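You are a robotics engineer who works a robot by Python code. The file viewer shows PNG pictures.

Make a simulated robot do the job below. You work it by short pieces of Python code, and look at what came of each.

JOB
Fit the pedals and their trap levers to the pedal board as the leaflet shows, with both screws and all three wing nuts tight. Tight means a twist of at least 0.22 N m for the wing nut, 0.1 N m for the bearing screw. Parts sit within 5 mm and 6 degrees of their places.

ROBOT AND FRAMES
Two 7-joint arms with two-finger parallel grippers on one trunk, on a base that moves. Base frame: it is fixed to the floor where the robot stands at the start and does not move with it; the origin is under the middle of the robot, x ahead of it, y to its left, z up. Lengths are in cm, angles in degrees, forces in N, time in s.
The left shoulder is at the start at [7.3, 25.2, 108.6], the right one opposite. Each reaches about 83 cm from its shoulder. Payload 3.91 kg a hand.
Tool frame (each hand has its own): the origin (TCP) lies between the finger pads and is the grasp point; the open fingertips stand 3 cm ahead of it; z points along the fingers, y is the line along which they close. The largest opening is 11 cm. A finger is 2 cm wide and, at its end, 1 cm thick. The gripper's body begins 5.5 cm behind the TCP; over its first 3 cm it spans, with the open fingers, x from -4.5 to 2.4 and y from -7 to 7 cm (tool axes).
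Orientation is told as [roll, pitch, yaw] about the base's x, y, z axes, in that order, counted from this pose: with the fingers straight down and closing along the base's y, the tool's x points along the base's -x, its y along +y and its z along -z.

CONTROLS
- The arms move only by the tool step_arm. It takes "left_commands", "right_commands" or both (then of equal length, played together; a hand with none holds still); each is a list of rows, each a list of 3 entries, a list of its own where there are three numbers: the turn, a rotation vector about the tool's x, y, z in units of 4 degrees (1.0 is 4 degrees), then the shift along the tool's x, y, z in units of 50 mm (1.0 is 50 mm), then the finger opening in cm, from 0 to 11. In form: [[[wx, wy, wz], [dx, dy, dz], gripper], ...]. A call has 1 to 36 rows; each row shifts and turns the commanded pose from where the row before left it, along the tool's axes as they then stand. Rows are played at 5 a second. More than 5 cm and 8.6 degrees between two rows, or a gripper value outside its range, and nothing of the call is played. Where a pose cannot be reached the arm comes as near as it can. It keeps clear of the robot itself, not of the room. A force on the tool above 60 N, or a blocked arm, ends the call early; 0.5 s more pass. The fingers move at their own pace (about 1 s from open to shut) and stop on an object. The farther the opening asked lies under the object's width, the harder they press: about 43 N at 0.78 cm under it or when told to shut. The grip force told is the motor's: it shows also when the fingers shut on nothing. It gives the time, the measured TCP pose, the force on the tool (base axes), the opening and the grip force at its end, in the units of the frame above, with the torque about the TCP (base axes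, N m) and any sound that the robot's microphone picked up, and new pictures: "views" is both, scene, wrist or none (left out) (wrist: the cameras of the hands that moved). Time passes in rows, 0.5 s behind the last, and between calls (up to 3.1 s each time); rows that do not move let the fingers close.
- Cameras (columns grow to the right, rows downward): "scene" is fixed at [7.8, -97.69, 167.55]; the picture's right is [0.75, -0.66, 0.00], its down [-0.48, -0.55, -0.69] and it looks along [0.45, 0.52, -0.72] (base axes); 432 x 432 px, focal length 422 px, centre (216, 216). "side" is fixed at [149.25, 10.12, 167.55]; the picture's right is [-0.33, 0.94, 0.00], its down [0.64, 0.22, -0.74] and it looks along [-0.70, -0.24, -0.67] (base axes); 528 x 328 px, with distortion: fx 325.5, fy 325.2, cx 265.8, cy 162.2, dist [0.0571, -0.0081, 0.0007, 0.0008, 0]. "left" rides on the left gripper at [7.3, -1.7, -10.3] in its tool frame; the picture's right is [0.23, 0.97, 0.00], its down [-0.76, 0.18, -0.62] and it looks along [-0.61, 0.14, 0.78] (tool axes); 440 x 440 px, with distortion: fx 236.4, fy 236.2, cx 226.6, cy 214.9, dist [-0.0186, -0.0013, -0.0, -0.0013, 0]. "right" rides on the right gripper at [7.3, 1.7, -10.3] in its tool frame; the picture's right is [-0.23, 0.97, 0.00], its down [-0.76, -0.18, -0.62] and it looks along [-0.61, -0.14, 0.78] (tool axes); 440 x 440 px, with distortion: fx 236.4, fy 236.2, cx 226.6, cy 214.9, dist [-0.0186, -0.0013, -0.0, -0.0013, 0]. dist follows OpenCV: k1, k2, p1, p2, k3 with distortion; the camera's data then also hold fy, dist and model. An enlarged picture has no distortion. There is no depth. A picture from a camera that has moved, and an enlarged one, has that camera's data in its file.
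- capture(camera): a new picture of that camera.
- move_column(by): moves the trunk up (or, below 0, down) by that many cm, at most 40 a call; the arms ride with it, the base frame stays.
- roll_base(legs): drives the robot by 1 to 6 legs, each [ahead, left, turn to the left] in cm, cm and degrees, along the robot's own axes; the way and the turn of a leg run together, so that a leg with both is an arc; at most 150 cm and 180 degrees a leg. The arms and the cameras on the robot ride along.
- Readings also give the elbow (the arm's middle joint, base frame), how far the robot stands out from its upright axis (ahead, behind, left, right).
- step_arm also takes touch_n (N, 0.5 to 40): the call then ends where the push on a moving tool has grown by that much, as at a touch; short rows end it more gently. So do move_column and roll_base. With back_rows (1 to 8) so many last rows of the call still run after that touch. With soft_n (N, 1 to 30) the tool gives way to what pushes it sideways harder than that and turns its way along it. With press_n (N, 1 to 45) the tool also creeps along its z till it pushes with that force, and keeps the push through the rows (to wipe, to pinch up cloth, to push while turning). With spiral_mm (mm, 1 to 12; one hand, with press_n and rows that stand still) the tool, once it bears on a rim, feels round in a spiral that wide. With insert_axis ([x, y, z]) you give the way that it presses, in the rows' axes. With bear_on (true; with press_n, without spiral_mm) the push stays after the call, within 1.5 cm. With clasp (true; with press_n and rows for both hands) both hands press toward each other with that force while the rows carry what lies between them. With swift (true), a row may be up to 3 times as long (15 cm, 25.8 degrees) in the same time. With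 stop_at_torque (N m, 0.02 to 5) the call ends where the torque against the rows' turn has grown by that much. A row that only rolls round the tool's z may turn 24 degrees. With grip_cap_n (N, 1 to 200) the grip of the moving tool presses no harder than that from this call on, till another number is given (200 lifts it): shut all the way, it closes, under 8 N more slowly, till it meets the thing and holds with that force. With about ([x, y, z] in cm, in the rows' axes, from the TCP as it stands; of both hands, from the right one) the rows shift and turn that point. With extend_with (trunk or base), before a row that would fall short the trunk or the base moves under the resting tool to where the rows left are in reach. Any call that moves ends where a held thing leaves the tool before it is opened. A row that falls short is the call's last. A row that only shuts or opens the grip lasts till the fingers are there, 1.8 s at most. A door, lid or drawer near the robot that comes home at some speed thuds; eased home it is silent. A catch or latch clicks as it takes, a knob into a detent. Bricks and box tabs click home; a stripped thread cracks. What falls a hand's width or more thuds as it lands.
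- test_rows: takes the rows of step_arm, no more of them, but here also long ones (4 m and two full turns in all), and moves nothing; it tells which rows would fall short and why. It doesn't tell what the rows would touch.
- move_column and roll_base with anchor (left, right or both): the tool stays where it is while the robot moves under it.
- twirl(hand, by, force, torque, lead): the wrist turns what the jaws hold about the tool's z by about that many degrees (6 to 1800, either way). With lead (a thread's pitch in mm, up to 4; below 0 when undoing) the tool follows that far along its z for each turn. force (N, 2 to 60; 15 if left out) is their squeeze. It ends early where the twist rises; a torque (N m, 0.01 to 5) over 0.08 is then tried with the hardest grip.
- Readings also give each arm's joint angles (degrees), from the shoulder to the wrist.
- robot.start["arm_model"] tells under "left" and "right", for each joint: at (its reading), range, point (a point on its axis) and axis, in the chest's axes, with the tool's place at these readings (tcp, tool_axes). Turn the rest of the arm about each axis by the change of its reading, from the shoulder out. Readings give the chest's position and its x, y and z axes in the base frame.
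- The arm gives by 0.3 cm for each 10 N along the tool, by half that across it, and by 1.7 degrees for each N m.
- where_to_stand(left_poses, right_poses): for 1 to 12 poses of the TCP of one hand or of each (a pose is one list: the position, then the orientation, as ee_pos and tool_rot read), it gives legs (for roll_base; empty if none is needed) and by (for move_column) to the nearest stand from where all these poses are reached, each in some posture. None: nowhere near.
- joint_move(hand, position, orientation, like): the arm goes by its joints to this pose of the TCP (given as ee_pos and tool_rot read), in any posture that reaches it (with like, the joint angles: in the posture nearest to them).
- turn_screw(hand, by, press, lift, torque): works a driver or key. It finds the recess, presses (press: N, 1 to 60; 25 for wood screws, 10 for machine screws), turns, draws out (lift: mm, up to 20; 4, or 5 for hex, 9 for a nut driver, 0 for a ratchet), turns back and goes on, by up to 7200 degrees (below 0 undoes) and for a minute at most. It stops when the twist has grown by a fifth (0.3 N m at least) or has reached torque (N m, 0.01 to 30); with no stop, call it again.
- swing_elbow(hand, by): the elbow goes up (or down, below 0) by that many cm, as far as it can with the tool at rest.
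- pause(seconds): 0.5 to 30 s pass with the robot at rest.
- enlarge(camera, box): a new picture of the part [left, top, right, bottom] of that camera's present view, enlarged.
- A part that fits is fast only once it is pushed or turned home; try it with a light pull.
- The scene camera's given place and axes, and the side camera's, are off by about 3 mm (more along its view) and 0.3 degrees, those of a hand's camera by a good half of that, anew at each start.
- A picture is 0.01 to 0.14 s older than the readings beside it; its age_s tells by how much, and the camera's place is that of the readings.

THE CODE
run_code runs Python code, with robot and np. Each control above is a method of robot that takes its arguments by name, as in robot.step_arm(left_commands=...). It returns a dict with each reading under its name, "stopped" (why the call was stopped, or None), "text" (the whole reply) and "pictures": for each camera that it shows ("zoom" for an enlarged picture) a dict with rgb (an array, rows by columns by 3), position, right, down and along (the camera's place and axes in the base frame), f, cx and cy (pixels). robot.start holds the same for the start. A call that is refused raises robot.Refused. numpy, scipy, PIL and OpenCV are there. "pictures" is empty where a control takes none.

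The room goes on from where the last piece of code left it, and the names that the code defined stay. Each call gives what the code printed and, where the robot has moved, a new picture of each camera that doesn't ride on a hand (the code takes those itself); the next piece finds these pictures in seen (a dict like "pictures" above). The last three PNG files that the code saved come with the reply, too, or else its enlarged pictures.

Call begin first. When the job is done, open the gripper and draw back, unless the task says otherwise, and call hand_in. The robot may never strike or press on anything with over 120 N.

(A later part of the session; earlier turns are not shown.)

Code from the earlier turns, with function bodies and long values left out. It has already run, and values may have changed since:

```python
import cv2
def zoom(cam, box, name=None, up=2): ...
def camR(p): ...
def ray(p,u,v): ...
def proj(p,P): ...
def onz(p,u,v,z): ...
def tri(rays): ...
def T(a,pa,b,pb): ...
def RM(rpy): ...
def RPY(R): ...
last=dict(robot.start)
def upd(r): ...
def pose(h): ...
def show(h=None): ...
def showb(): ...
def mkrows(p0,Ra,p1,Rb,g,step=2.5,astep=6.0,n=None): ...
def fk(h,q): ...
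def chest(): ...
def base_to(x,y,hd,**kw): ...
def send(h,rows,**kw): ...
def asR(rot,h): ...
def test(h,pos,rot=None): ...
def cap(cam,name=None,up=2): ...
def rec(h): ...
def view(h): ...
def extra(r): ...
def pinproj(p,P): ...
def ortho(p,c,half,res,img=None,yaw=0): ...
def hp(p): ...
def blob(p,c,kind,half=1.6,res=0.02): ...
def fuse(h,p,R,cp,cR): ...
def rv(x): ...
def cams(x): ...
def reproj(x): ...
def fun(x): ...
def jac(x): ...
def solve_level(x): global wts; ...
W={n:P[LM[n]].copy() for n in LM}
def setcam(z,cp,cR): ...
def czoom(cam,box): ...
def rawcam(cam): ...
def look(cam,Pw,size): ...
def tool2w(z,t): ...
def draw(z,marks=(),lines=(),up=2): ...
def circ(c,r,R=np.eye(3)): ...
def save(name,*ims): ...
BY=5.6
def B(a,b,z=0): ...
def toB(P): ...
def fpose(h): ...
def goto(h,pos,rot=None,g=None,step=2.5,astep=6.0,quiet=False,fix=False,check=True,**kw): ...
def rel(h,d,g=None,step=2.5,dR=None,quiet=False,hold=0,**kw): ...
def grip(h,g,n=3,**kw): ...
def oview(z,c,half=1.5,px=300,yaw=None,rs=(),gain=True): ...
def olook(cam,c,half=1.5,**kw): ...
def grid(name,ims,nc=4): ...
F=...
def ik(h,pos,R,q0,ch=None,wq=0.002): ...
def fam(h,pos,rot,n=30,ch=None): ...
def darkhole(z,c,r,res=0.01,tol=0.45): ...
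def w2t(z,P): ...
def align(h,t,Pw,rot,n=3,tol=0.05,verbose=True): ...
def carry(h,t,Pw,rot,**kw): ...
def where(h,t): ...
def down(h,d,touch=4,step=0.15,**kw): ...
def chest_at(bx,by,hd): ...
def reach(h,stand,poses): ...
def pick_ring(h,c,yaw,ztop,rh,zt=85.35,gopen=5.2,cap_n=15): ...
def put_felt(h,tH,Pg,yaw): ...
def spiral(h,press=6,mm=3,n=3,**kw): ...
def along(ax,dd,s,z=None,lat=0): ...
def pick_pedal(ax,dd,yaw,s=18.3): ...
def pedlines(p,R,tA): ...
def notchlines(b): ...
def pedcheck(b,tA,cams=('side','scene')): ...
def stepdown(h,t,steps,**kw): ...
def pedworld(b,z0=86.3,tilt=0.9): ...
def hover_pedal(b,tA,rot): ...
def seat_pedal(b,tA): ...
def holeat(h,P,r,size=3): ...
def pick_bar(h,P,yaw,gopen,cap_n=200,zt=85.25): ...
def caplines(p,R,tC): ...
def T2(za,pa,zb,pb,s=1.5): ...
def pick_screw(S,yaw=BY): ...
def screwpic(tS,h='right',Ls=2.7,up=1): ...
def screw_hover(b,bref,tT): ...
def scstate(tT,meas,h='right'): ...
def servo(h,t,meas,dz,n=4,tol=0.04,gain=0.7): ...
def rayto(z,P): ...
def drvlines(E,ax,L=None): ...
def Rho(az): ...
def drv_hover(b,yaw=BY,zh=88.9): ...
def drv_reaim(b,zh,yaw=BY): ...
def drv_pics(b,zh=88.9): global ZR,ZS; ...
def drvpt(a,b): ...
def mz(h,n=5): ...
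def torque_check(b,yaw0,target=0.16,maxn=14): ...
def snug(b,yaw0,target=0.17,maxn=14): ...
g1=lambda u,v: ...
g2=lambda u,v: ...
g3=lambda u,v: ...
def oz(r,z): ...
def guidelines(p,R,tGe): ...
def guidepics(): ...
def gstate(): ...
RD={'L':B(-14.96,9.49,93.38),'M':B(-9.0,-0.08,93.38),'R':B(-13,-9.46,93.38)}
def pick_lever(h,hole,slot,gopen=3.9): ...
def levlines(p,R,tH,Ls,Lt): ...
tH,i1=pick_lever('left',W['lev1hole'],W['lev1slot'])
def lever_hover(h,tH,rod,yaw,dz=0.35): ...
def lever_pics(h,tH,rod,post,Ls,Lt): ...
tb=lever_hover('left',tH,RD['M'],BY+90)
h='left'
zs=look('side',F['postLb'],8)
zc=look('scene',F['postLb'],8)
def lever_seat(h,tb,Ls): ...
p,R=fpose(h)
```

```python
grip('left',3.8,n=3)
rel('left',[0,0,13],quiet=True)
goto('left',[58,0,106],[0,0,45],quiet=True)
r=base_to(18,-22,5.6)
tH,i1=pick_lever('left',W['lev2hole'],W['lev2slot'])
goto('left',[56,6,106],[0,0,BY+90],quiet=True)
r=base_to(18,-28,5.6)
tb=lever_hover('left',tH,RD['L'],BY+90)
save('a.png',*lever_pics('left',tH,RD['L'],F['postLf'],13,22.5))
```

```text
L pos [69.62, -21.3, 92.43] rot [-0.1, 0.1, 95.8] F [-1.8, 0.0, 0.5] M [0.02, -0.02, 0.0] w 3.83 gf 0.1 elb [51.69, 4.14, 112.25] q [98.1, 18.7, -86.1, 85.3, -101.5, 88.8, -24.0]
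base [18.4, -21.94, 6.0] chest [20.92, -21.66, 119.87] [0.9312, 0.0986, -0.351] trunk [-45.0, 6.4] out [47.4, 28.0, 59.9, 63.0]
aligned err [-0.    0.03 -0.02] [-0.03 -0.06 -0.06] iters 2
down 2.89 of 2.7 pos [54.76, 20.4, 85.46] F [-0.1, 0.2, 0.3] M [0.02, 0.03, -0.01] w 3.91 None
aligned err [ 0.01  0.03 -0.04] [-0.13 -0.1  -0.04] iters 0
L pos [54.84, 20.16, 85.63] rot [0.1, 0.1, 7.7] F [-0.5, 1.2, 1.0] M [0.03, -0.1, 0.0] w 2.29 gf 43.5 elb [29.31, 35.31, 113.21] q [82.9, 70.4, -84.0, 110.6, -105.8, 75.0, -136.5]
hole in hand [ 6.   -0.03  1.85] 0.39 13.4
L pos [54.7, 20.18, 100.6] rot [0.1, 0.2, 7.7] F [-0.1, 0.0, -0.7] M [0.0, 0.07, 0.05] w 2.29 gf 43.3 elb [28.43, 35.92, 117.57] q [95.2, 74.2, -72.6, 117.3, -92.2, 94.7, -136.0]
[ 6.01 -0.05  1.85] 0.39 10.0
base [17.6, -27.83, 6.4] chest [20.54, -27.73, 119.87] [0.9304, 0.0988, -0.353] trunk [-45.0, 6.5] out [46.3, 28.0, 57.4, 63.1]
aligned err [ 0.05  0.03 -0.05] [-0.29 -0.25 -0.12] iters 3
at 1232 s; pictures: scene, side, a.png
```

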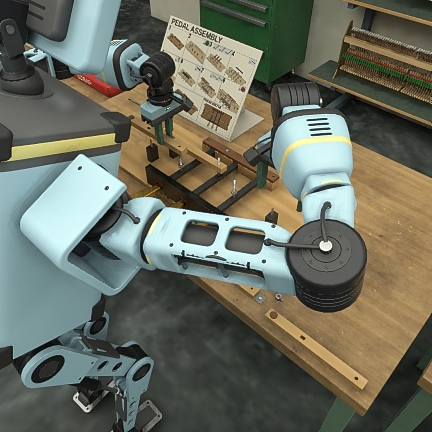

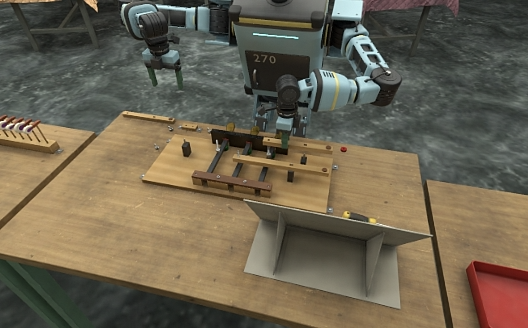

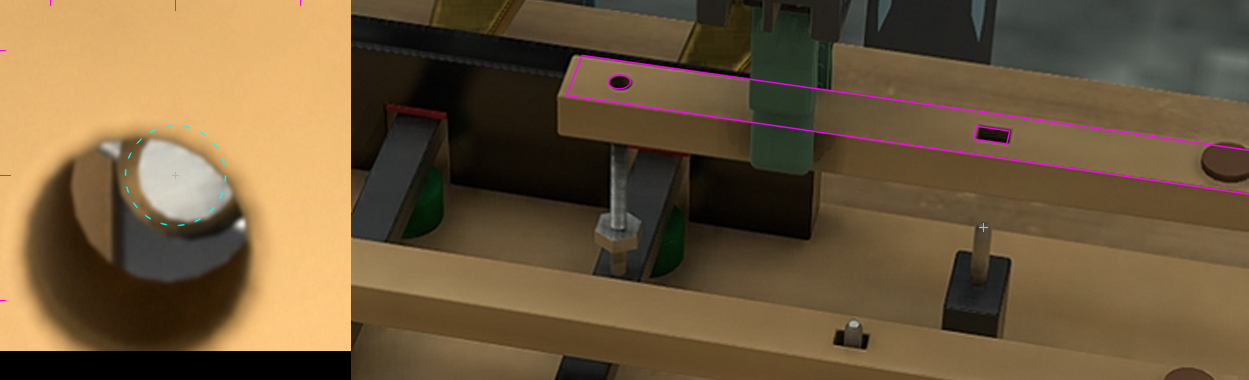

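```python
h='left'
rel(h,[0.03,-0.04,-0.15],quiet=True)
r=down(h,1.85,touch=3,step=0.15)
p,R=fpose(h);print('hole',toB(p+R@tb),'slot',toB(p+R@(tb-[13,0,0])))
if not r['stopped']: lever_seat(h,tb,13)
p,R=fpose(h)
save('a.png',draw(look('side',B(-13,17,90),30),[],levlines(p,R,tH,13,22.5),2)[130:520])
```

```text
down 1.81 of 1.85 pos [62.73, -12.54, 95.31] F [0.1, -0.5, -0.2] M [-0.07, 0.03, -0.01] w 2.29 None
hole [-15.04   9.5   91.78] slot [-15.05  22.5   91.78]
hole [-14.95   9.53  91.49] slot [-14.99  22.53  91.48] F [-1.1, 0.4, -0.6] M [-0.01, -0.03, 0.0]
hole [-15.06   9.48  91.25] slot [-15.08  22.48  91.22] F [-0.2, 0.3, -1.6] M [0.0, -0.01, -0.01]
hole [-15.01   9.44  91.01] slot [-15.02  22.44  90.99] F [0.3, 0.2, -0.7] M [-0.03, -0.01, -0.03]
hole [-14.97   9.49  90.3 ] slot [-15.    22.49  90.29] F [0.6, 0.4, -0.3] M [-0.03, -0.04, 0.04]
hole [-15.09   9.45  89.88] slot [-15.11  22.45  89.88] F [-0.3, -0.1, -0.7] M [-0.03, 0.03, 0.03]
hole [-15.05   9.54  89.69] slot [-15.08  22.54  89.68] F [-0.4, -0.1, -0.5] M [-0.06, 0.01, -0.02]
hole [-15.     9.47  89.57] slot [-15.04  22.47  89.56] F [0.1, -0.2, -0.2] M [-0.02, 0.01, -0.01]
hole [-15.04   9.4   89.31] slot [-15.07  22.4   89.29] F [0.5, 0.4, -0.8] M [-0.04, 0.01, 0.02]
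hole [-15.03   9.48  89.3 ] slot [-15.07  22.48  89.29] F [-0.9, 0.3, -0.1] M [-0.04, 0.0, 0.04]
hole [-15.06   9.43  89.12] slot [-15.07  22.43  89.1 ] F [1.9, 0.1, -0.9] M [0.0, -0.02, -0.09]
hole [-15.06   9.56  88.95] slot [-15.09  22.56  88.94] F [0.3, 0.1, -0.6] M [-0.02, -0.03, -0.03]
  >> stopped in row 3 (left hand): the force on the tool changed by as much as was asked; the commanded pose now lies on the row's line, as far along as the tool got
hole [-15.05   9.55  88.94] slot [-15.08  22.55  88.94] F [-1.1, -0.5, -0.1] M [0.0, -0.01, -0.04]
at 1247 s; pictures: scene, side, a.png
```

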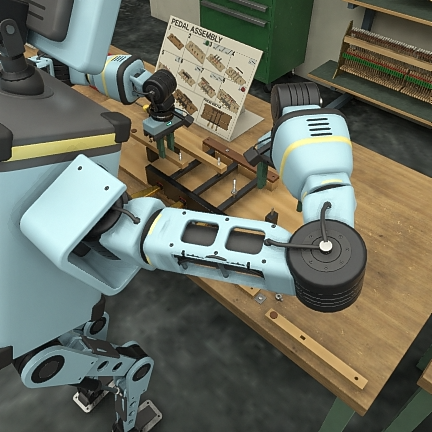

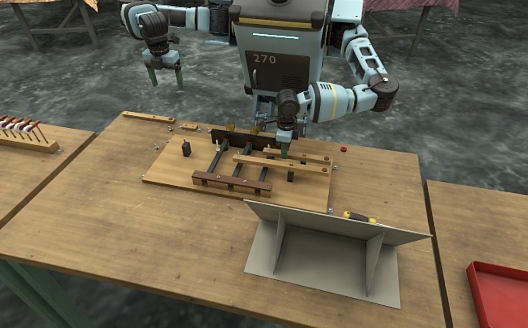

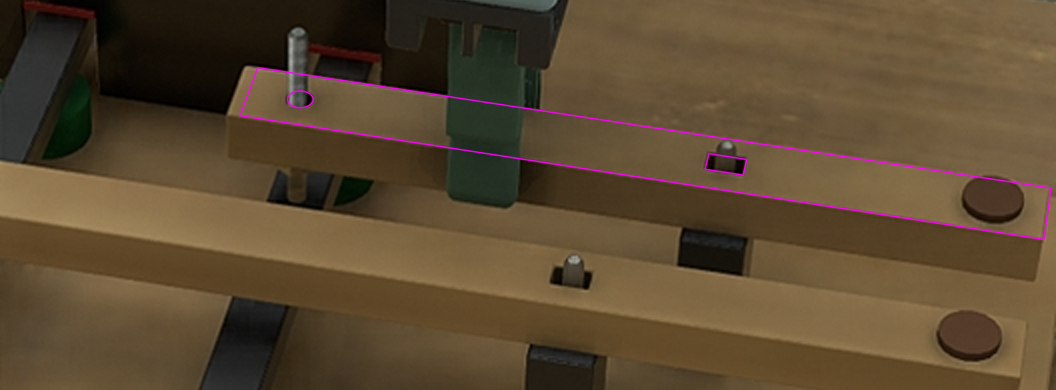

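```python
grip('left',3.8,n=3)
rel('left',[0,0,13],quiet=True)
goto('left',[54,6,108],[0,0,30],quiet=True)
r=base_to(17,-34,5.6)
goto('right',[55,-76,106],[0,0,95],g=3.9,quiet=True)
tH,i1=pick_lever('right',W['lev3hole'],W['lev3slot'])
goto('right',[60,-68,106],[0,0,5],quiet=True)
goto('right',[66,-54,106],[0,0,BY-90],quiet=True)
tb=lever_hover('right',tH,RD['R'],BY-90)
show('right')
save('a.png',*lever_pics('right',tH,RD['R'],F['postR'],13,22.5))
```

```text
L pos [62.74, -12.4, 92.58] rot [0.5, 0.0, 95.6] F [-0.1, -0.1, -0.4] M [0.03, 0.02, -0.04] w 3.8 gf 0.0 elb [47.59, 14.67, 111.95] q [96.2, 29.6, -84.6, 102.1, -102.3, 90.9, -18.6]
base [17.0, -34.2, 5.2] chest [19.85, -34.14, 119.91] [0.9319, 0.0863, -0.3522] trunk [-45.0, 6.4] out [45.1, 28.0, 60.9, 63.1]
aligned err [-0.02  0.03  0.06] [ 0.06  0.08 -0.1 ] iters 2
down 2.6 of 2.7 pos [51.31, -83.59, 85.56] F [0.5, 0.9, -1.3] M [0.0, -0.02, 0.03] w 3.89 None
aligned err [-0.06  0.1  -0.02] [-0.19 -0.25  0.42] iters 1
R pos [51.25, -83.8, 85.48] rot [0.3, -0.3, 95.0] F [1.0, 0.7, 0.4] M [0.04, 0.0, 0.04] w 2.3 gf 42.9 elb [24.73, -92.03, 117.09] q [109.4, 99.8, -113.3, 115.9, 78.8, -66.9, -71.6]
hole in hand [ 5.97 -0.04  1.75] 0.39 11.9
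R pos [51.25, -83.59, 100.48] rot [0.3, -0.3, 95.0] F [-0.2, 0.1, -1.0] M [0.0, 0.04, -0.02] w 2.3 gf 43.0 elb [21.74, -92.35, 118.33] q [114.5, 104.9, -90.9, 121.4, 90.6, -92.4, -73.3]
[ 5.99 -0.01  1.75] 0.39 11.7
aligned err [ 0.04 -0.05 -0.01] [ 0.21 -0.26  0.01] iters 3
R pos [67.76, -43.09, 97.28] rot [-0.4, -0.2, -84.5] F [0.8, 0.7, -1.3] M [0.03, 0.02, 0.02] w 2.3 gf 43.8 elb [55.28, -71.32, 118.42] q [111.8, 31.8, -94.4, 98.3, 89.8, -86.2, 156.1]
at 1281 s; pictures: scene, side, a.png
```

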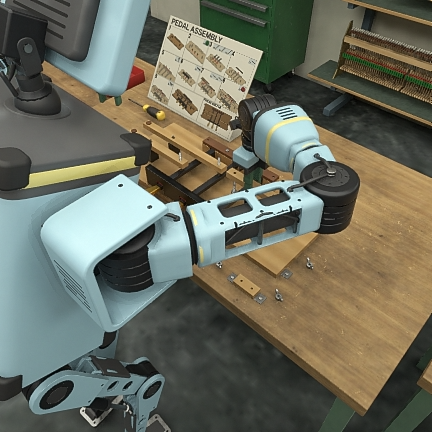

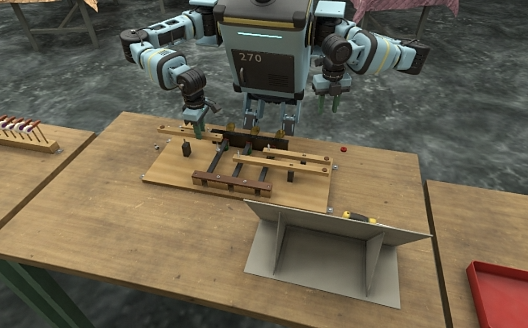

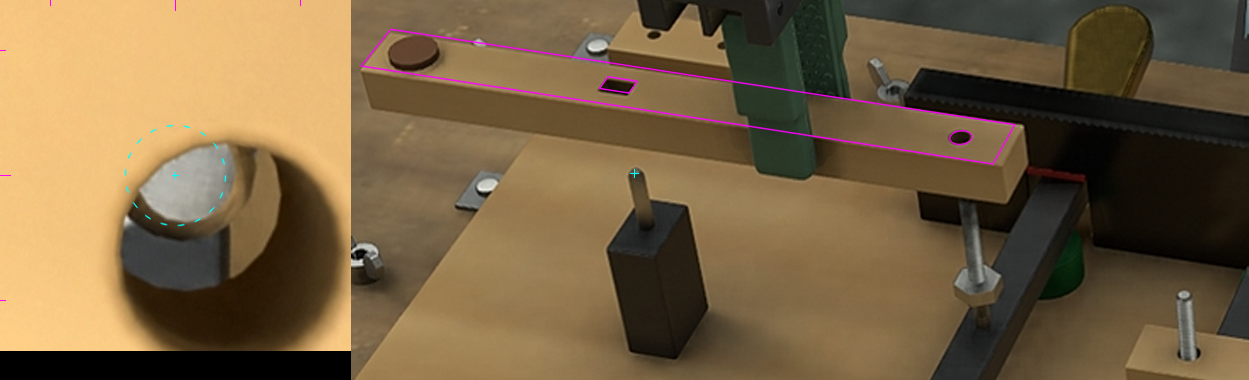

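```python
h='right'
rel(h,[0.02,-0.03,-0.15],quiet=True)
r=down(h,1.85,touch=3,step=0.15)
p,R=fpose(h);print('hole',toB(p+R@tb),'slot',toB(p+R@(tb-[13,0,0])))
if not r['stopped']: lever_seat(h,tb,13)
p,R=fpose(h)
save('a.png',draw(look('side',B(-13,-17,90),30),[],levlines(p,R,tH,13,22.5),2)[130:520])
```

```text
down 1.92 of 1.85 pos [67.8, -43.22, 95.21] F [-0.5, 0.1, -0.1] M [0.01, 0.01, -0.01] w 2.3 None
hole [-13.06  -9.46  91.72] slot [-13.07 -22.46  91.77]
hole [-12.97  -9.37  91.47] slot [-12.98 -22.37  91.53] F [0.3, 0.3, -0.2] M [0.03, -0.03, 0.0]
hole [-12.96  -9.47  91.2 ] slot [-12.98 -22.47  91.24] F [-1.1, 0.2, -0.8] M [0.05, 0.01, -0.05]
hole [-13.    -9.52  90.92] slot [-13.02 -22.52  90.99] F [-0.9, -0.4, -2.0] M [0.05, -0.01, -0.02]
hole [-13.    -9.56  90.26] slot [-13.01 -22.56  90.3 ] F [-0.6, 0.1, -0.7] M [0.04, -0.01, -0.04]
hole [-12.91  -9.5   89.83] slot [-12.96 -22.5   89.89] F [-1.9, -0.7, -0.5] M [0.02, 0.07, -0.1]
hole [-13.    -9.46  89.71] slot [-13.01 -22.46  89.75] F [-0.8, 0.5, 0.1] M [0.01, 0.05, -0.05]
hole [-12.94  -9.57  89.4 ] slot [-12.97 -22.57  89.46] F [-0.4, -0.9, -1.0] M [0.0, 0.01, -0.04]
hole [-12.99  -9.48  89.3 ] slot [-12.99 -22.48  89.34] F [-1.1, -0.8, -1.6] M [0.05, -0.01, -0.02]
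hole [-12.97  -9.58  89.07] slot [-12.96 -22.58  89.11] F [-1.3, -0.4, -0.4] M [0.0, 0.05, 0.0]
hole [-13.    -9.55  88.95] slot [-13.   -22.55  89.04] F [0.3, -0.2, -0.8] M [-0.01, -0.02, -0.02]
  >> stopped in row 2 (right hand): the force on the tool changed by as much as was asked; the commanded pose now lies on the row's line, as far along as the tool got
hole [-13.    -9.55  88.95] slot [-13.01 -22.55  89.04] F [-0.3, 0.0, -0.3] M [-0.02, 0.01, 0.0]
at 1295 s; pictures: scene, side, a.png
```

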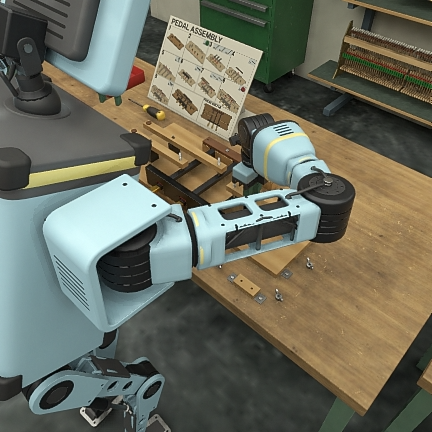

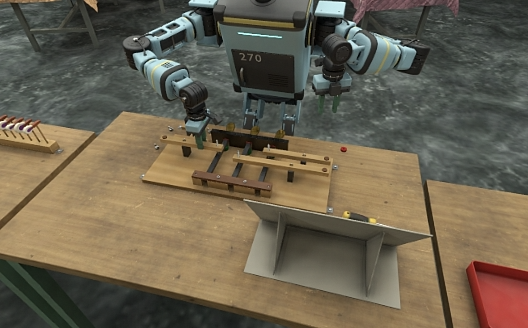

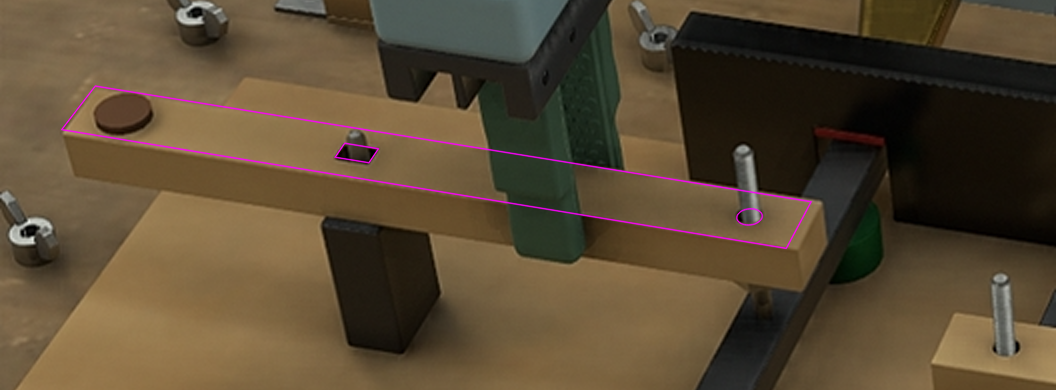

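```python
grip('right',3.8,n=3)
rel('right',[0,0,13],quiet=True)
goto('right',[62,-52,106],[0,0,BY],g=7,quiet=True)
r=base_to(10,-28,5.6)
goto('right',B(-24.5,-16,98),[0,0,BY],fix=True)
z3=look('right',B(-31,-15.5,83),14);o3=oview(z3,B(-31,-15.5,82.85),6,px=600)
c,rr,sc,_=holeat('right',W['r3']+[0,0,0.42],0.35);R3=c;print('r3',c,toB(c),rr,sc)
goto('right',[56,-56,106],[0,0,BY],quiet=True)
goto('left',B(-24.5,1.5,98),[0,0,BY],g=7,fix=True)
z2=look('left',B(-30,4,83),14);o2=oview(z2,B(-30,4,82.85),6,px=600)
c,rr,sc,_=holeat('left',W['r2']+[0,0,0.42],0.35);R2=c;print('r2',c,toB(c),rr,sc)
save('a.png',o2,o3)
```

```text
R pos [67.77, -43.21, 92.39] rot [-0.2, -0.3, -84.4] F [-0.5, 0.2, -0.1] M [-0.02, -0.01, 0.01] w 3.8 gf 0.0 elb [55.27, -70.87, 115.85] q [107.0, 31.5, -96.1, 97.1, 85.3, -82.5, 155.9]
base [9.81, -27.83, 5.2] chest [13.18, -27.66, 119.11] [0.9253, 0.0857, -0.3695] trunk [-44.3, 7.2] out [47.9, 28.0, 61.1, 55.3]
R pos [56.42, -44.86, 98.08] rot [0.4, 0.0, 5.6] F [0.4, -0.3, -0.1] M [0.0, 0.0, -0.01] w 7.0 gf 0.0 elb [43.65, -73.02, 117.63] q [106.3, 47.9, -88.5, 113.7, 86.8, -89.2, 65.4]
r3 [ 49.65 -43.33  82.85] [-31.08 -13.87  82.85] 0.36 10.9
L pos [54.83, -27.46, 98.06] rot [0.1, -0.2, 5.5] F [1.2, -0.5, -0.1] M [0.03, 0.01, -0.01] w 6.98 gf 0.0 elb [45.33, 1.89, 114.86] q [102.7, 7.4, -84.3, 91.1, -97.9, 94.9, -96.7]
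r2 [ 49.01 -25.73  82.84] [-30.     3.7   82.84] 0.36 7.9
at 1310 s; pictures: scene, side, a.png
```

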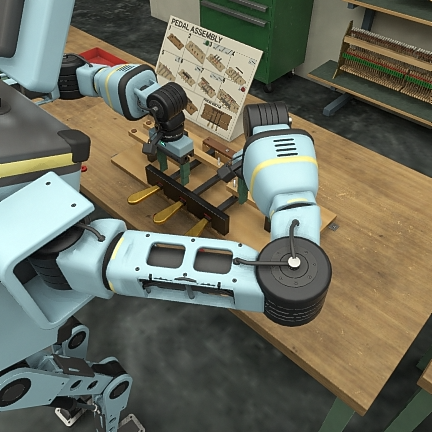

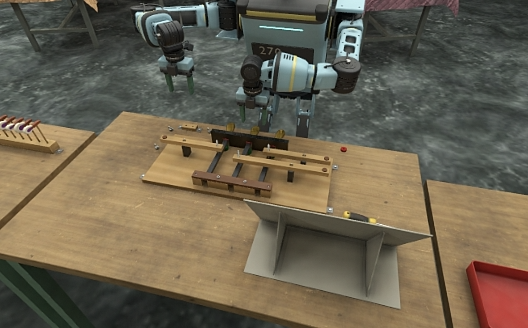

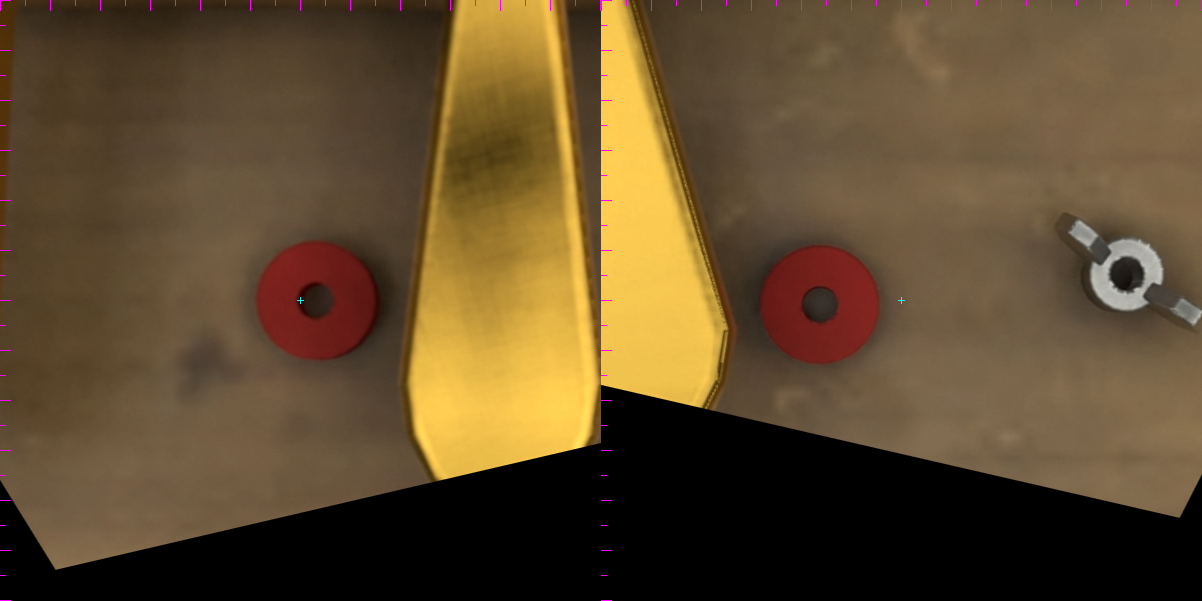

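```python
def pick_washer(h,c,yaw,off=(0,0),gopen=3.4):
    P=np.array([c[0]+off[0],c[1]+off[1],85.2])
    goto(h,P+[0,0,14],[0,0,yaw],g=gopen,quiet=True)
    goto(h,P+[0,0,5.5],[0,0,yaw],step=1.5,quiet=True)
    align(h,[0,0,0],P+[0,0,5.2],[0,0,yaw],n=2)
    r=down(h,4.6,touch=3.5,step=0.4)
    if r['stopped']: raise RuntimeError('touched')
    align(h,[0,0,0],P+[0,0,0.5],[0,0,yaw],n=1)
    r=down(h,max(0.05,fpose(h)[0][2]-85.2),touch=3.5,step=0.15)
    grip(h,0,n=6,grip_cap_n=15)
    Pc=np.array([c[0],c[1],82.85]);z=look(h,Pc,4);cc,rr,sc=darkhole(z,Pc,0.36);t=w2t(z,cc)
    rel(h,[0,0,0.6],step=0.3,quiet=True);rel(h,[off[0]*2,off[1]*2,0.6],step=0.5,quiet=True)
    r=rel(h,[0,0,5],step=0.8,quiet=True,touch_n=4);rel(h,[0,0,11],quiet=True)
    p,R=pose(h);z=look(h,p+R@t,4);cc,rr,sc=darkhole(z,tool2w(z,t),0.36);t2=w2t(z,cc);print('in hand',t,t2,rr,sc,last[h+'_grip_width'])
    return t2,draw(z,[cc],[circ(cc,rr),circ(cc,1.2),circ(cc-[0,0,0.85],1.2)],1)
def rodtip(z,c,res=0.01):
    """bright end face of a rod on the level plane through c"""
    o,ok=ortho(z,np.array(c,float),0.8,res);o=cv2.GaussianBlur(o.astype(np.float32),(0,0),1.2);g=o.min(2);n=g.shape[0]//2
    k=int(0.32/res);I,J=np.mgrid[-k:k+1,-k:k+1];rr=np.hypot(I,J)*res
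    K=(rr<0.19)/(rr<0.19).sum()-((rr>0.21)&(rr<0.29))/((rr>0.21)&(rr<0.29)).sum()
    S=cv2.filter2D(g,-1,K.astype(np.float32));w=int(0.45/res);S=S[n-w:n+w+1,n-w:n+w+1]
    i,j=np.unravel_index(S.argmax(),S.shape);return np.array(c)+[(i-w)*res,(j-w)*res,0],round(float(S.max()),1)
def ring_hover(h,tb,k,yaw,dzv=4.2):
    rod=RD[k]
    carry(h,tb,rod+[0,0,8],[0,0,yaw],quiet=True)
    carry(h,tb,rod+[0,0,dzv],[0,0,yaw],step=1.5,quiet=True)
    z=look(h,rod,3);c,sc=rodtip(z,rod);print('rod',toB(c),sc,'was',toB(rod));im=draw(z,[],[circ(c,0.2)],1)
    tgt=rod+(c-rod)*0.5 if np.linalg.norm(c-rod)<0.2 else c
    carry(h,tb,tgt+[0,0,0.35],[0,0,yaw],step=1,quiet=True)
    align(h,tb,tgt+[0,0,0.3],[0,0,yaw],n=3)
    return im,tgt
bdir=np.array([-np.sin(np.radians(BY)),np.cos(np.radians(BY))])
tH,i1=pick_washer('left',R2,BY+90,off=0.1*bdir)
tb=tH+[0,0,0.85]
r=base_to(17,-32,5.6)
i2,tgt=ring_hover('left',tb,'M',BY+90)
save('a.png',i1,i2,draw(look('side',tgt,8),[],[circ(tgt,0.2)],2.5)[190:630,440:880])
```

```text
aligned err [ 0.08  0.06 -0.01] [-0.02 -0.22  0.22] iters 2
down 4.56 of 4.6 pos [48.97, -25.55, 85.88] F [0.0, 0.0, 0.5] M [-0.03, 0.03, 0.02] w 3.39 None
aligned err [-0.05  0.12  0.  ] [-0.14  0.38  0.03] iters 1
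down 0.49 of 0.4976616432205532 pos [49.05, -25.61, 85.24] F [-0.1, 0.0, -0.3] M [-0.01, 0.0, 0.01] w 3.39 None
L pos [49.04, -25.62, 85.23] rot [-0.3, -0.1, 95.7] F [0.1, 0.4, -0.4] M [0.01, 0.02, 0.01] w 2.34 gf 11.6 elb [42.84, 4.6, 107.28] q [90.1, 12.2, -93.4, 100.3, -111.6, 86.3, -0.2]
in hand [0.01 0.   2.38] [ 0.01 -0.01  2.39] 0.37 5.3 2.34
base [17.63, -32.17, 5.5] chest [20.13, -31.87, 119.96] [0.9313, 0.0883, -0.3534] trunk [-45.0, 6.5] out [48.4, 28.0, 35.0, 60.9]
rod [-8.96 -0.17 93.38] 66.4 was [-9.   -0.08 93.38]
aligned err [0.02 0.03 0.03] [0.39 0.24 0.19] iters 3
at 1335 s; pictures: scene, side, a.png
```

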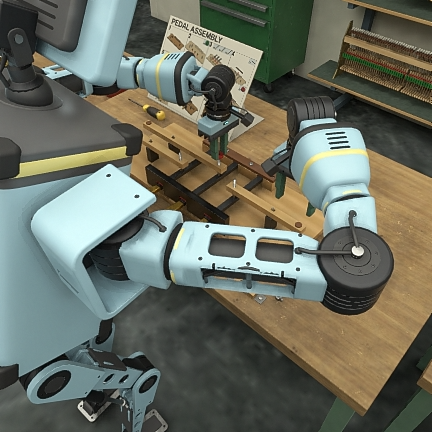

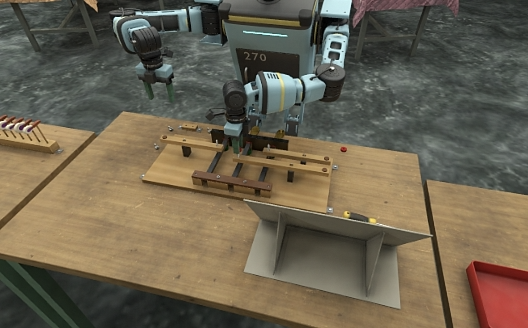

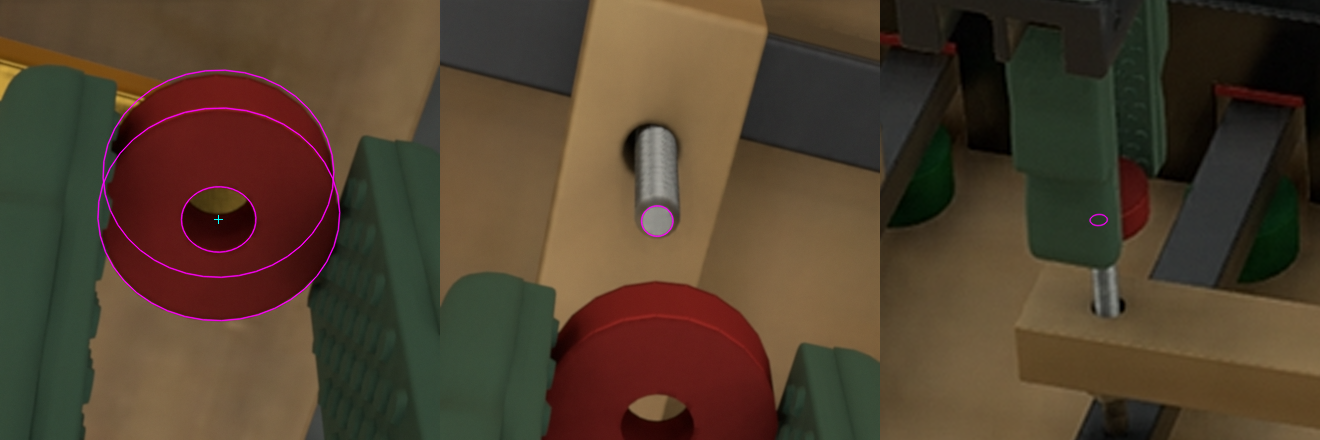

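```python
def ring_down(h,tb,tgt):
    r=down(h,1.0,touch=3,step=0.1);w=where(h,tb);print(toB(w))
    if w[2]>92.95:
        spiral(h,3,1.5);w=where(h,tb);print(toB(w))
    if w[2]<92.95 and w[2]>91.0:
        r=down(h,w[2]-90.6,touch=3.5,step=0.15);w=where(h,tb);print(toB(w))
    return w
w=ring_down('left',tb,tgt)
save('a.png',draw(look('left',w,5),up=1),draw(look('side',tgt,8),[],[circ(tgt,0.2)],2.5)[190:630,440:880])
```

```text
down 1.05 of 1.0 pos [70.11, -27.38, 95.87] F [0.1, -1.2, -0.2] M [0.01, -0.03, -0.02] w 2.34 None
[-9.1  -0.09 92.67]
  >> stopped in row 14 (left hand): the force on the tool changed by as much as was asked; the commanded pose now lies on the row's line, as far along as the tool got
down 1.92 of 2.07344104644568 pos [70.22, -27.45, 93.95] F [-0.4, 0.2, 0.4] M [0.03, 0.0, 0.0] w 2.34 stopped in row 14 (left hand): the force on the tool changed by as much as was asked; the commanded pose now lies on the row's line, as far along as the tool got
[-8.93 -0.11 90.78]
at 1341 s; pictures: scene, side, a.png
```

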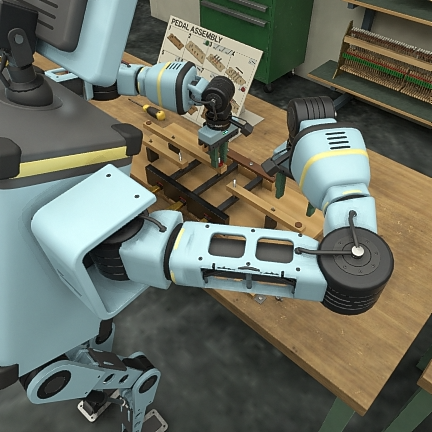

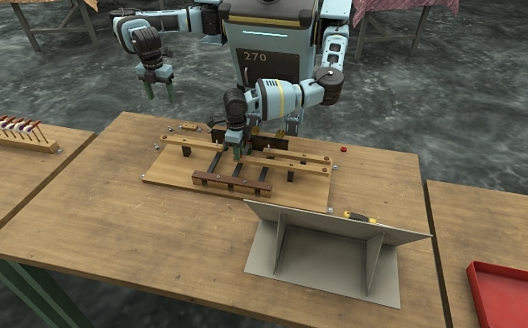

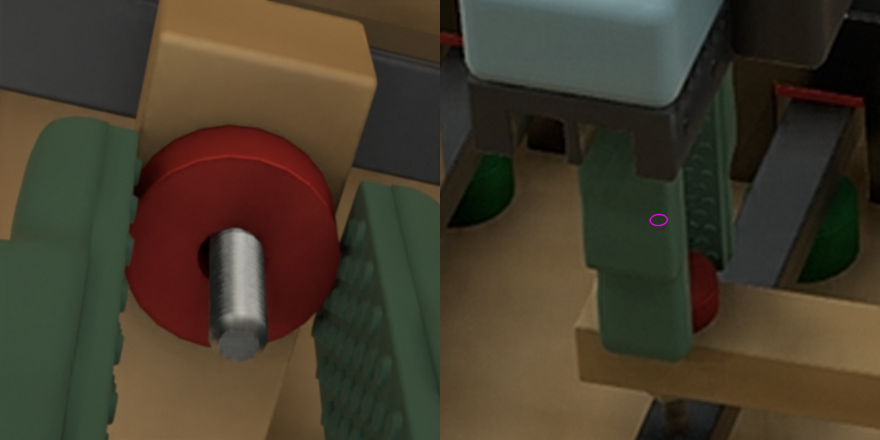

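```python
grip('left',3.6,n=3)
rel('left',[0,0,11],quiet=True)
goto('left',[56,0,105],[0,0,30],quiet=True)
r=base_to(15,-24,5.6)
goto('left',[47,7,99],[0,0,BY],quiet=True)
c,rr,sc,_=holeat('left',W['r1']+[0,0,0.42],0.36);R1=c;print('r1',c,rr,sc)
tH,i1=pick_washer('left',R1,BY)
tb=tH+[0,0,0.85]
goto('left',[58,-8,104],[0,0,BY+90],quiet=True)
i2,tgt=ring_hover('left',tb,'L',BY+90)
w=ring_down('left',tb,tgt)
save('a.png',i1,i2,draw(look('left',w,5),up=1))
```

```text
L pos [70.21, -27.45, 93.95] rot [-0.2, 0.3, 95.3] F [-0.7, -0.6, 0.4] M [0.01, 0.0, -0.01] w 3.64 gf 0.0 elb [52.44, -2.12, 113.54] q [100.7, 7.5, -85.9, 73.2, -100.3, 89.4, -24.7]
base [14.44, -24.06, 5.4] chest [17.45, -23.73, 119.97] [0.9315, 0.0883, -0.3528] trunk [-45.0, 6.5] out [48.3, 28.0, 59.9, 60.9]
r1 [43.77  6.8  82.86] 0.37 12.5
aligned err [-0.07  0.03 -0.02] [ 0.01 -0.01  0.  ] iters 2
down 4.62 of 4.6 pos [43.84, 6.82, 85.81] F [-0.1, -0.3, 0.0] M [0.03, -0.01, -0.01] w 3.43 None
aligned err [-0.01  0.03 -0.03] [-0.04 -0.05  0.05] iters 1
down 0.41 of 0.5348002968412118 pos [43.84, 6.72, 85.33] F [0.6, 0.1, 0.1] M [-0.02, -0.02, 0.04] w 3.43 None
L pos [43.84, 6.72, 85.33] rot [0.1, -0.1, 5.9] F [0.2, -0.6, -0.1] M [-0.03, -0.02, 0.04] w 2.31 gf 12.7 elb [27.68, 32.23, 111.18] q [80.3, 67.2, -87.6, 133.2, -116.7, 79.6, -111.2]
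in hand [ 0.05 -0.02  2.34] [ 0.07 -0.02  2.34] 0.39 3.1 2.31
rod [-14.81   9.02  93.38] 32.0 was [-14.96   9.49  93.38]
aligned err [ 0.02 -0.09  0.03] [ 0.15 -0.14  0.3 ] iters 3
  >> stopped in row 5 (left hand): the force on the tool changed by as much as was asked; the commanded pose now lies on the row's line, as far along as the tool got
down 0.27 of 1.0 pos [63.62, -18.81, 96.54] F [0.3, 0.0, 0.1] M [0.0, -0.02, -0.02] w 2.31 stopped in row 5 (left hand): the force on the tool changed by as much as was asked; the commanded pose now lies on the row's line, as far along as the tool got
[-14.81   9.07  93.39]
  >> the left tool went since the first touch: [-0.16, 0.13, -2.59] | stopped in row 3 (left hand): it sank and bears again, or is held from two sides; the commanded pose is now the measured one
pos [63.45, -18.78, 94.05] rot [0.2, -0.3, 94.6] F [-0.1, 0.5, -0.3] M [0.01, -0.03, -0.01] w 2.31
[-14.96   9.19  90.86]
at 1392 s; pictures: scene, side, a.png
```

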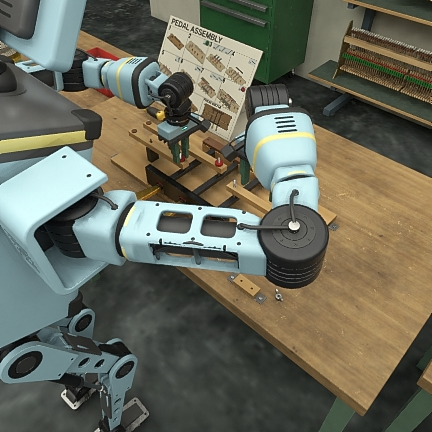

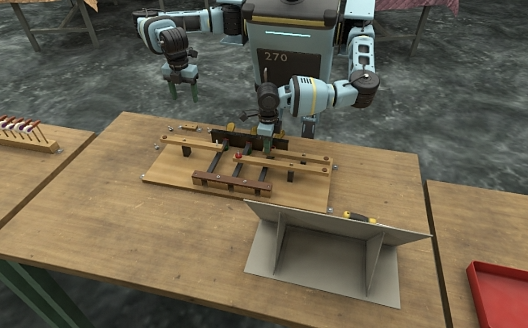

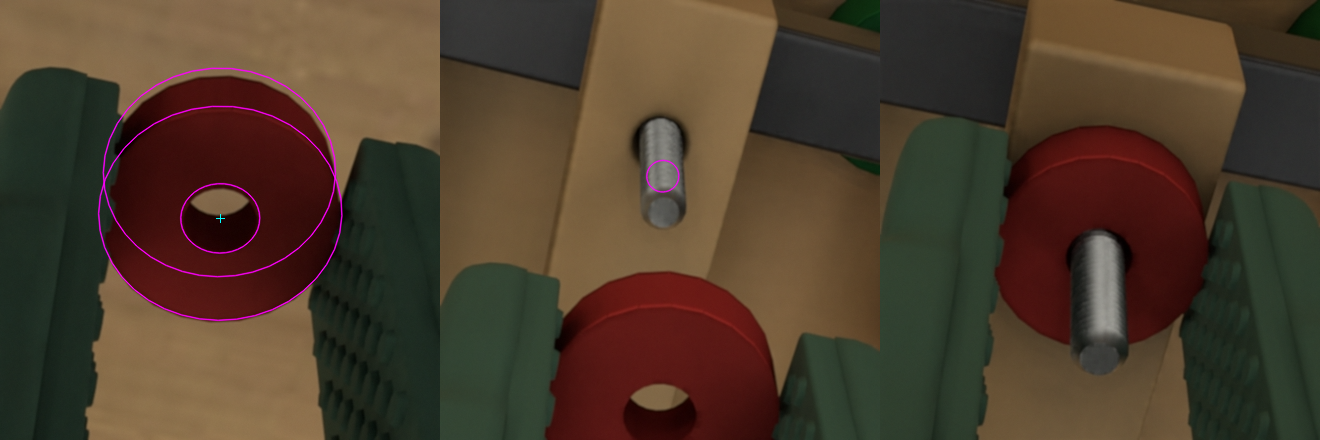

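```python
z=look('left',w,5);c=onz(z,219,359,93.38);print('rod tip',toB(c))
d=B(-14.97,9.5,93.38)-c;print(d)
if np.linalg.norm(d[:2])>0.12:
    rel('left',[d[0]*0.5,d[1]*1.0,0.05],step=0.08,hold=2,touch_n=8)
grip('left',3.6,n=3)
rel('left',[0,0,7],quiet=True)
o,z=olook('left',RD['L'],1.0,px=300,rs=[0.2])
o2,z2=olook('side',RD['L'],1.0,px=300,rs=[0.2])
save('a.png',o,o2)
```

```text
rod tip [-14.98   9.39  93.38]
[0.   0.11 0.  ]
L pos [63.45, -18.78, 94.05] rot [0.2, -0.3, 94.6] F [-0.4, 0.1, 0.0] M [0.0, -0.03, -0.01] w 3.6 gf 0.1 elb [49.31, 8.6, 112.72] q [99.2, 11.8, -85.2, 85.3, -101.3, 91.8, -17.9]
at 1394 s; pictures: scene, side, a.png
```

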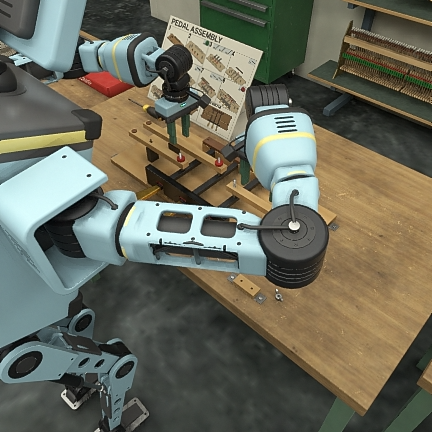

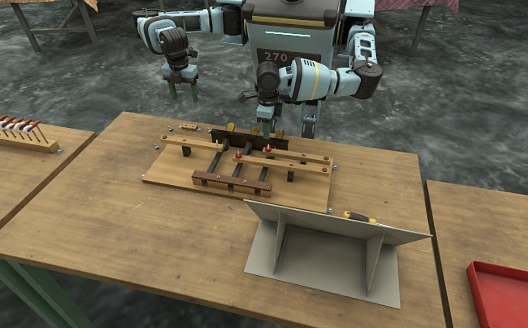

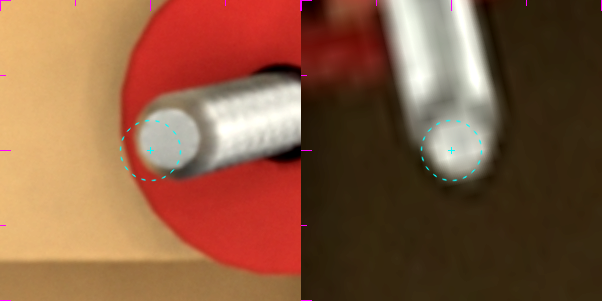

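```python
RD['L']=B(-14.93,9.43,93.38);RD['M']=B(-8.98,-0.11,93.38)
goto('left',[52,6,108],[0,0,30],quiet=True)
r=base_to(10,-26,5.6)
tH,i1=pick_washer('right',R3,BY+90,off=-0.3*bdir)
tb=tH+[0,0,0.85]
r=base_to(17,-28,5.6)
h='right';rod=RD['R']
carry(h,tb,rod+[0,0,8],[0,0,BY+90],quiet=True)
carry(h,tb,rod+[0,0,4.4],[0,0,BY+90],step=1.5,quiet=True)
o,z=olook(h,rod,1.0,px=440,rs=[0.2]);o2,z2=olook('side',rod,1.0,px=440,rs=[0.2])
save('a.png',i1,o,o2)
```

```text
base [9.9, -25.83, 5.4] chest [13.03, -25.68, 119.91] [0.931, 0.0881, -0.3542] trunk [-44.9, 6.5] out [48.4, 28.0, 59.3, 60.8]
aligned err [-0.05  0.03 -0.11] [-0.04 -0.06  0.01] iters 2
down 4.66 of 4.6 pos [49.61, -43.68, 85.85] F [-0.2, 0.6, -0.4] M [0.02, 0.01, 0.0] w 3.39 None
aligned err [-0.09 -0.08 -0.02] [-0.    0.4  -0.02] iters 1
down 0.55 of 0.5186356190193209 pos [49.68, -43.59, 85.17] F [-0.5, -0.3, 0.1] M [0.02, -0.01, 0.0] w 3.39 None
R pos [49.67, -43.58, 85.15] rot [-0.4, 0.0, 95.6] F [-0.2, -0.2, -0.5] M [0.02, 0.03, 0.04] w 2.3 gf 12.1 elb [41.36, -72.27, 111.34] q [91.6, 50.9, -96.8, 121.8, 67.8, -78.4, -16.3]
in hand [-0.17  0.    2.29] [-0.17  0.01  2.29] 0.37 4.2 2.3
base [17.21, -28.2, 5.1] chest [20.15, -28.05, 119.84] [0.9305, 0.0874, -0.3558] trunk [-44.9, 6.5] out [45.0, 28.0, 59.2, 57.2]
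at 1420 s; pictures: scene, side, a.png
```

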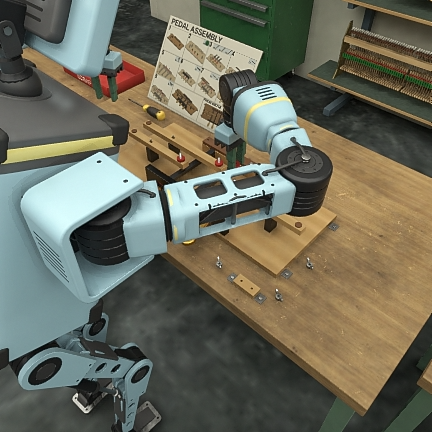

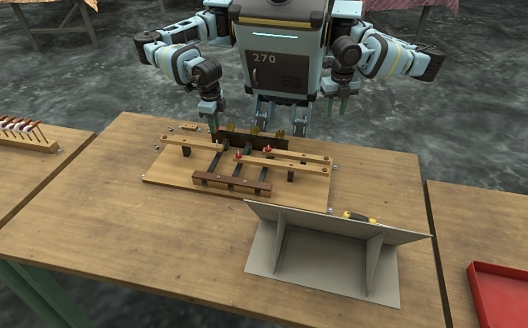

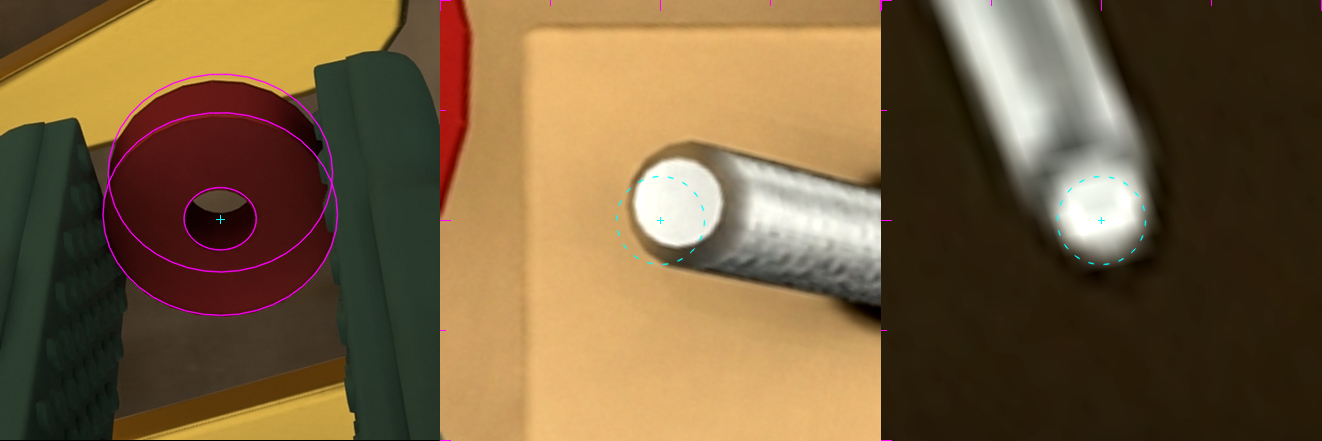

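```python
RD['R']=B(-12.95,-9.5,93.38);tgt=RD['R']
carry(h,tb,tgt+[0,0,0.35],[0,0,BY+90],step=1,quiet=True)
align(h,tb,tgt+[0,0,0.3],[0,0,BY+90],n=3)
w=ring_down(h,tb,tgt)
i1=draw(look(h,w,5),up=1)
if w[2]<91.0:
    grip(h,3.6,n=3);rel(h,[0,0,11],quiet=True)
    goto(h,[58,-56,105],[0,0,45],g=6,quiet=True)
save('a.png',i1,draw(look('side',B(-12,0,90),36),up=1.35))
```

```text
aligned err [ 0.02  0.02 -0.06] [ 0.1   0.09 -0.05] iters 2
down 1.03 of 1.0 pos [67.31, -37.42, 95.85] F [-0.5, 0.4, -0.5] M [0.01, 0.01, 0.02] w 2.3 None
[-12.93  -9.58  92.75]
  >> stopped in row 15 (right hand): the force on the tool changed by as much as was asked; the commanded pose now lies on the row's line, as far along as the tool got
down 2.01 of 2.1459359337726767 pos [67.22, -37.43, 93.84] F [-0.2, 0.1, 0.7] M [0.02, -0.03, -0.01] w 2.3 stopped in row 15 (right hand): the force on the tool changed by as much as was asked; the commanded pose now lies on the row's line, as far along as the tool got
[-12.98  -9.51  90.73]
R pos [67.21, -37.43, 93.84] rot [-0.2, 0.1, 95.6] F [0.2, -0.3, 0.6] M [-0.01, -0.01, 0.02] w 3.61 gf 0.0 elb [54.78, -65.47, 115.35] q [103.4, 32.9, -90.8, 99.4, 82.9, -86.3, -23.5]
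at 1433 s; pictures: scene, side, a.png
```

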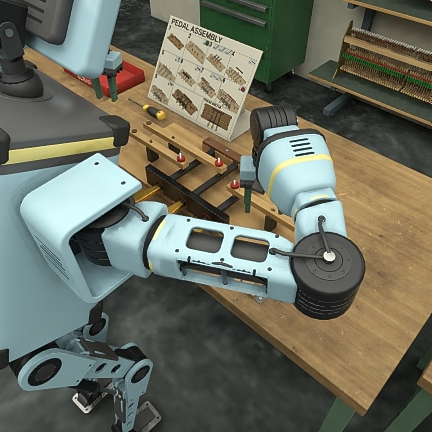

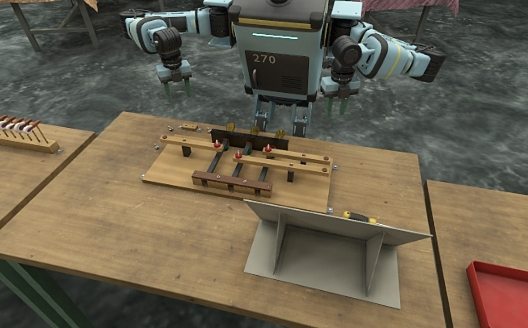

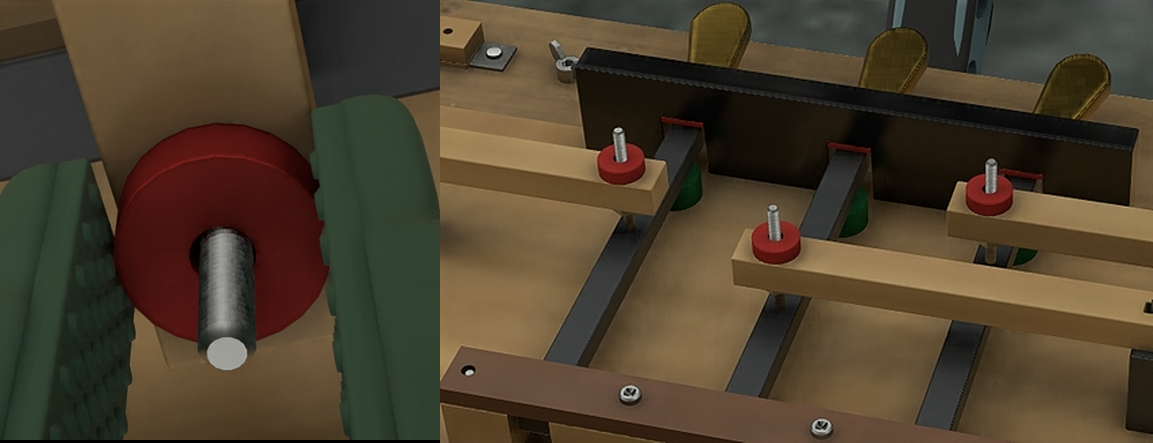

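```python
r=base_to(11,-33,5.6)
ims=[];NZ={}
for k,dy in [('w1',-1.7),('w3',-1.7),('w2',-1.7)]:
    P=W[k].copy();P[2]=82.9
    goto('right',[P[0]+6.2,P[1]+dy+0.6,99],[0,0,BY],g=6,quiet=True)
    z=look('right',P,5);NZ[k]=z;ims.append(oview(z,P,2.0,px=400,yaw=0,rs=[0.3,0.7]))
save('a.png',*ims)
P=W['w3'].copy();P[2]=82.9
goto('right',[P[0]-1,P[1]-2,93],[0,0,110],g=9,quiet=True)
goto('right',[P[0]+1,P[1]-3.5,88.5],[0,0,120],g=9,quiet=True)
zside=look('right',P,4.5);save('b.png',draw(zside,[P],up=1.6))
```

```text
base [11.1, -33.32, 5.5] chest [14.04, -32.59, 119.51] [0.9289, 0.087, -0.36] trunk [-44.7, 6.7] out [44.9, 28.0, 59.3, 62.2]
at 1446 s; pictures: scene, side, a.png, b.png
```

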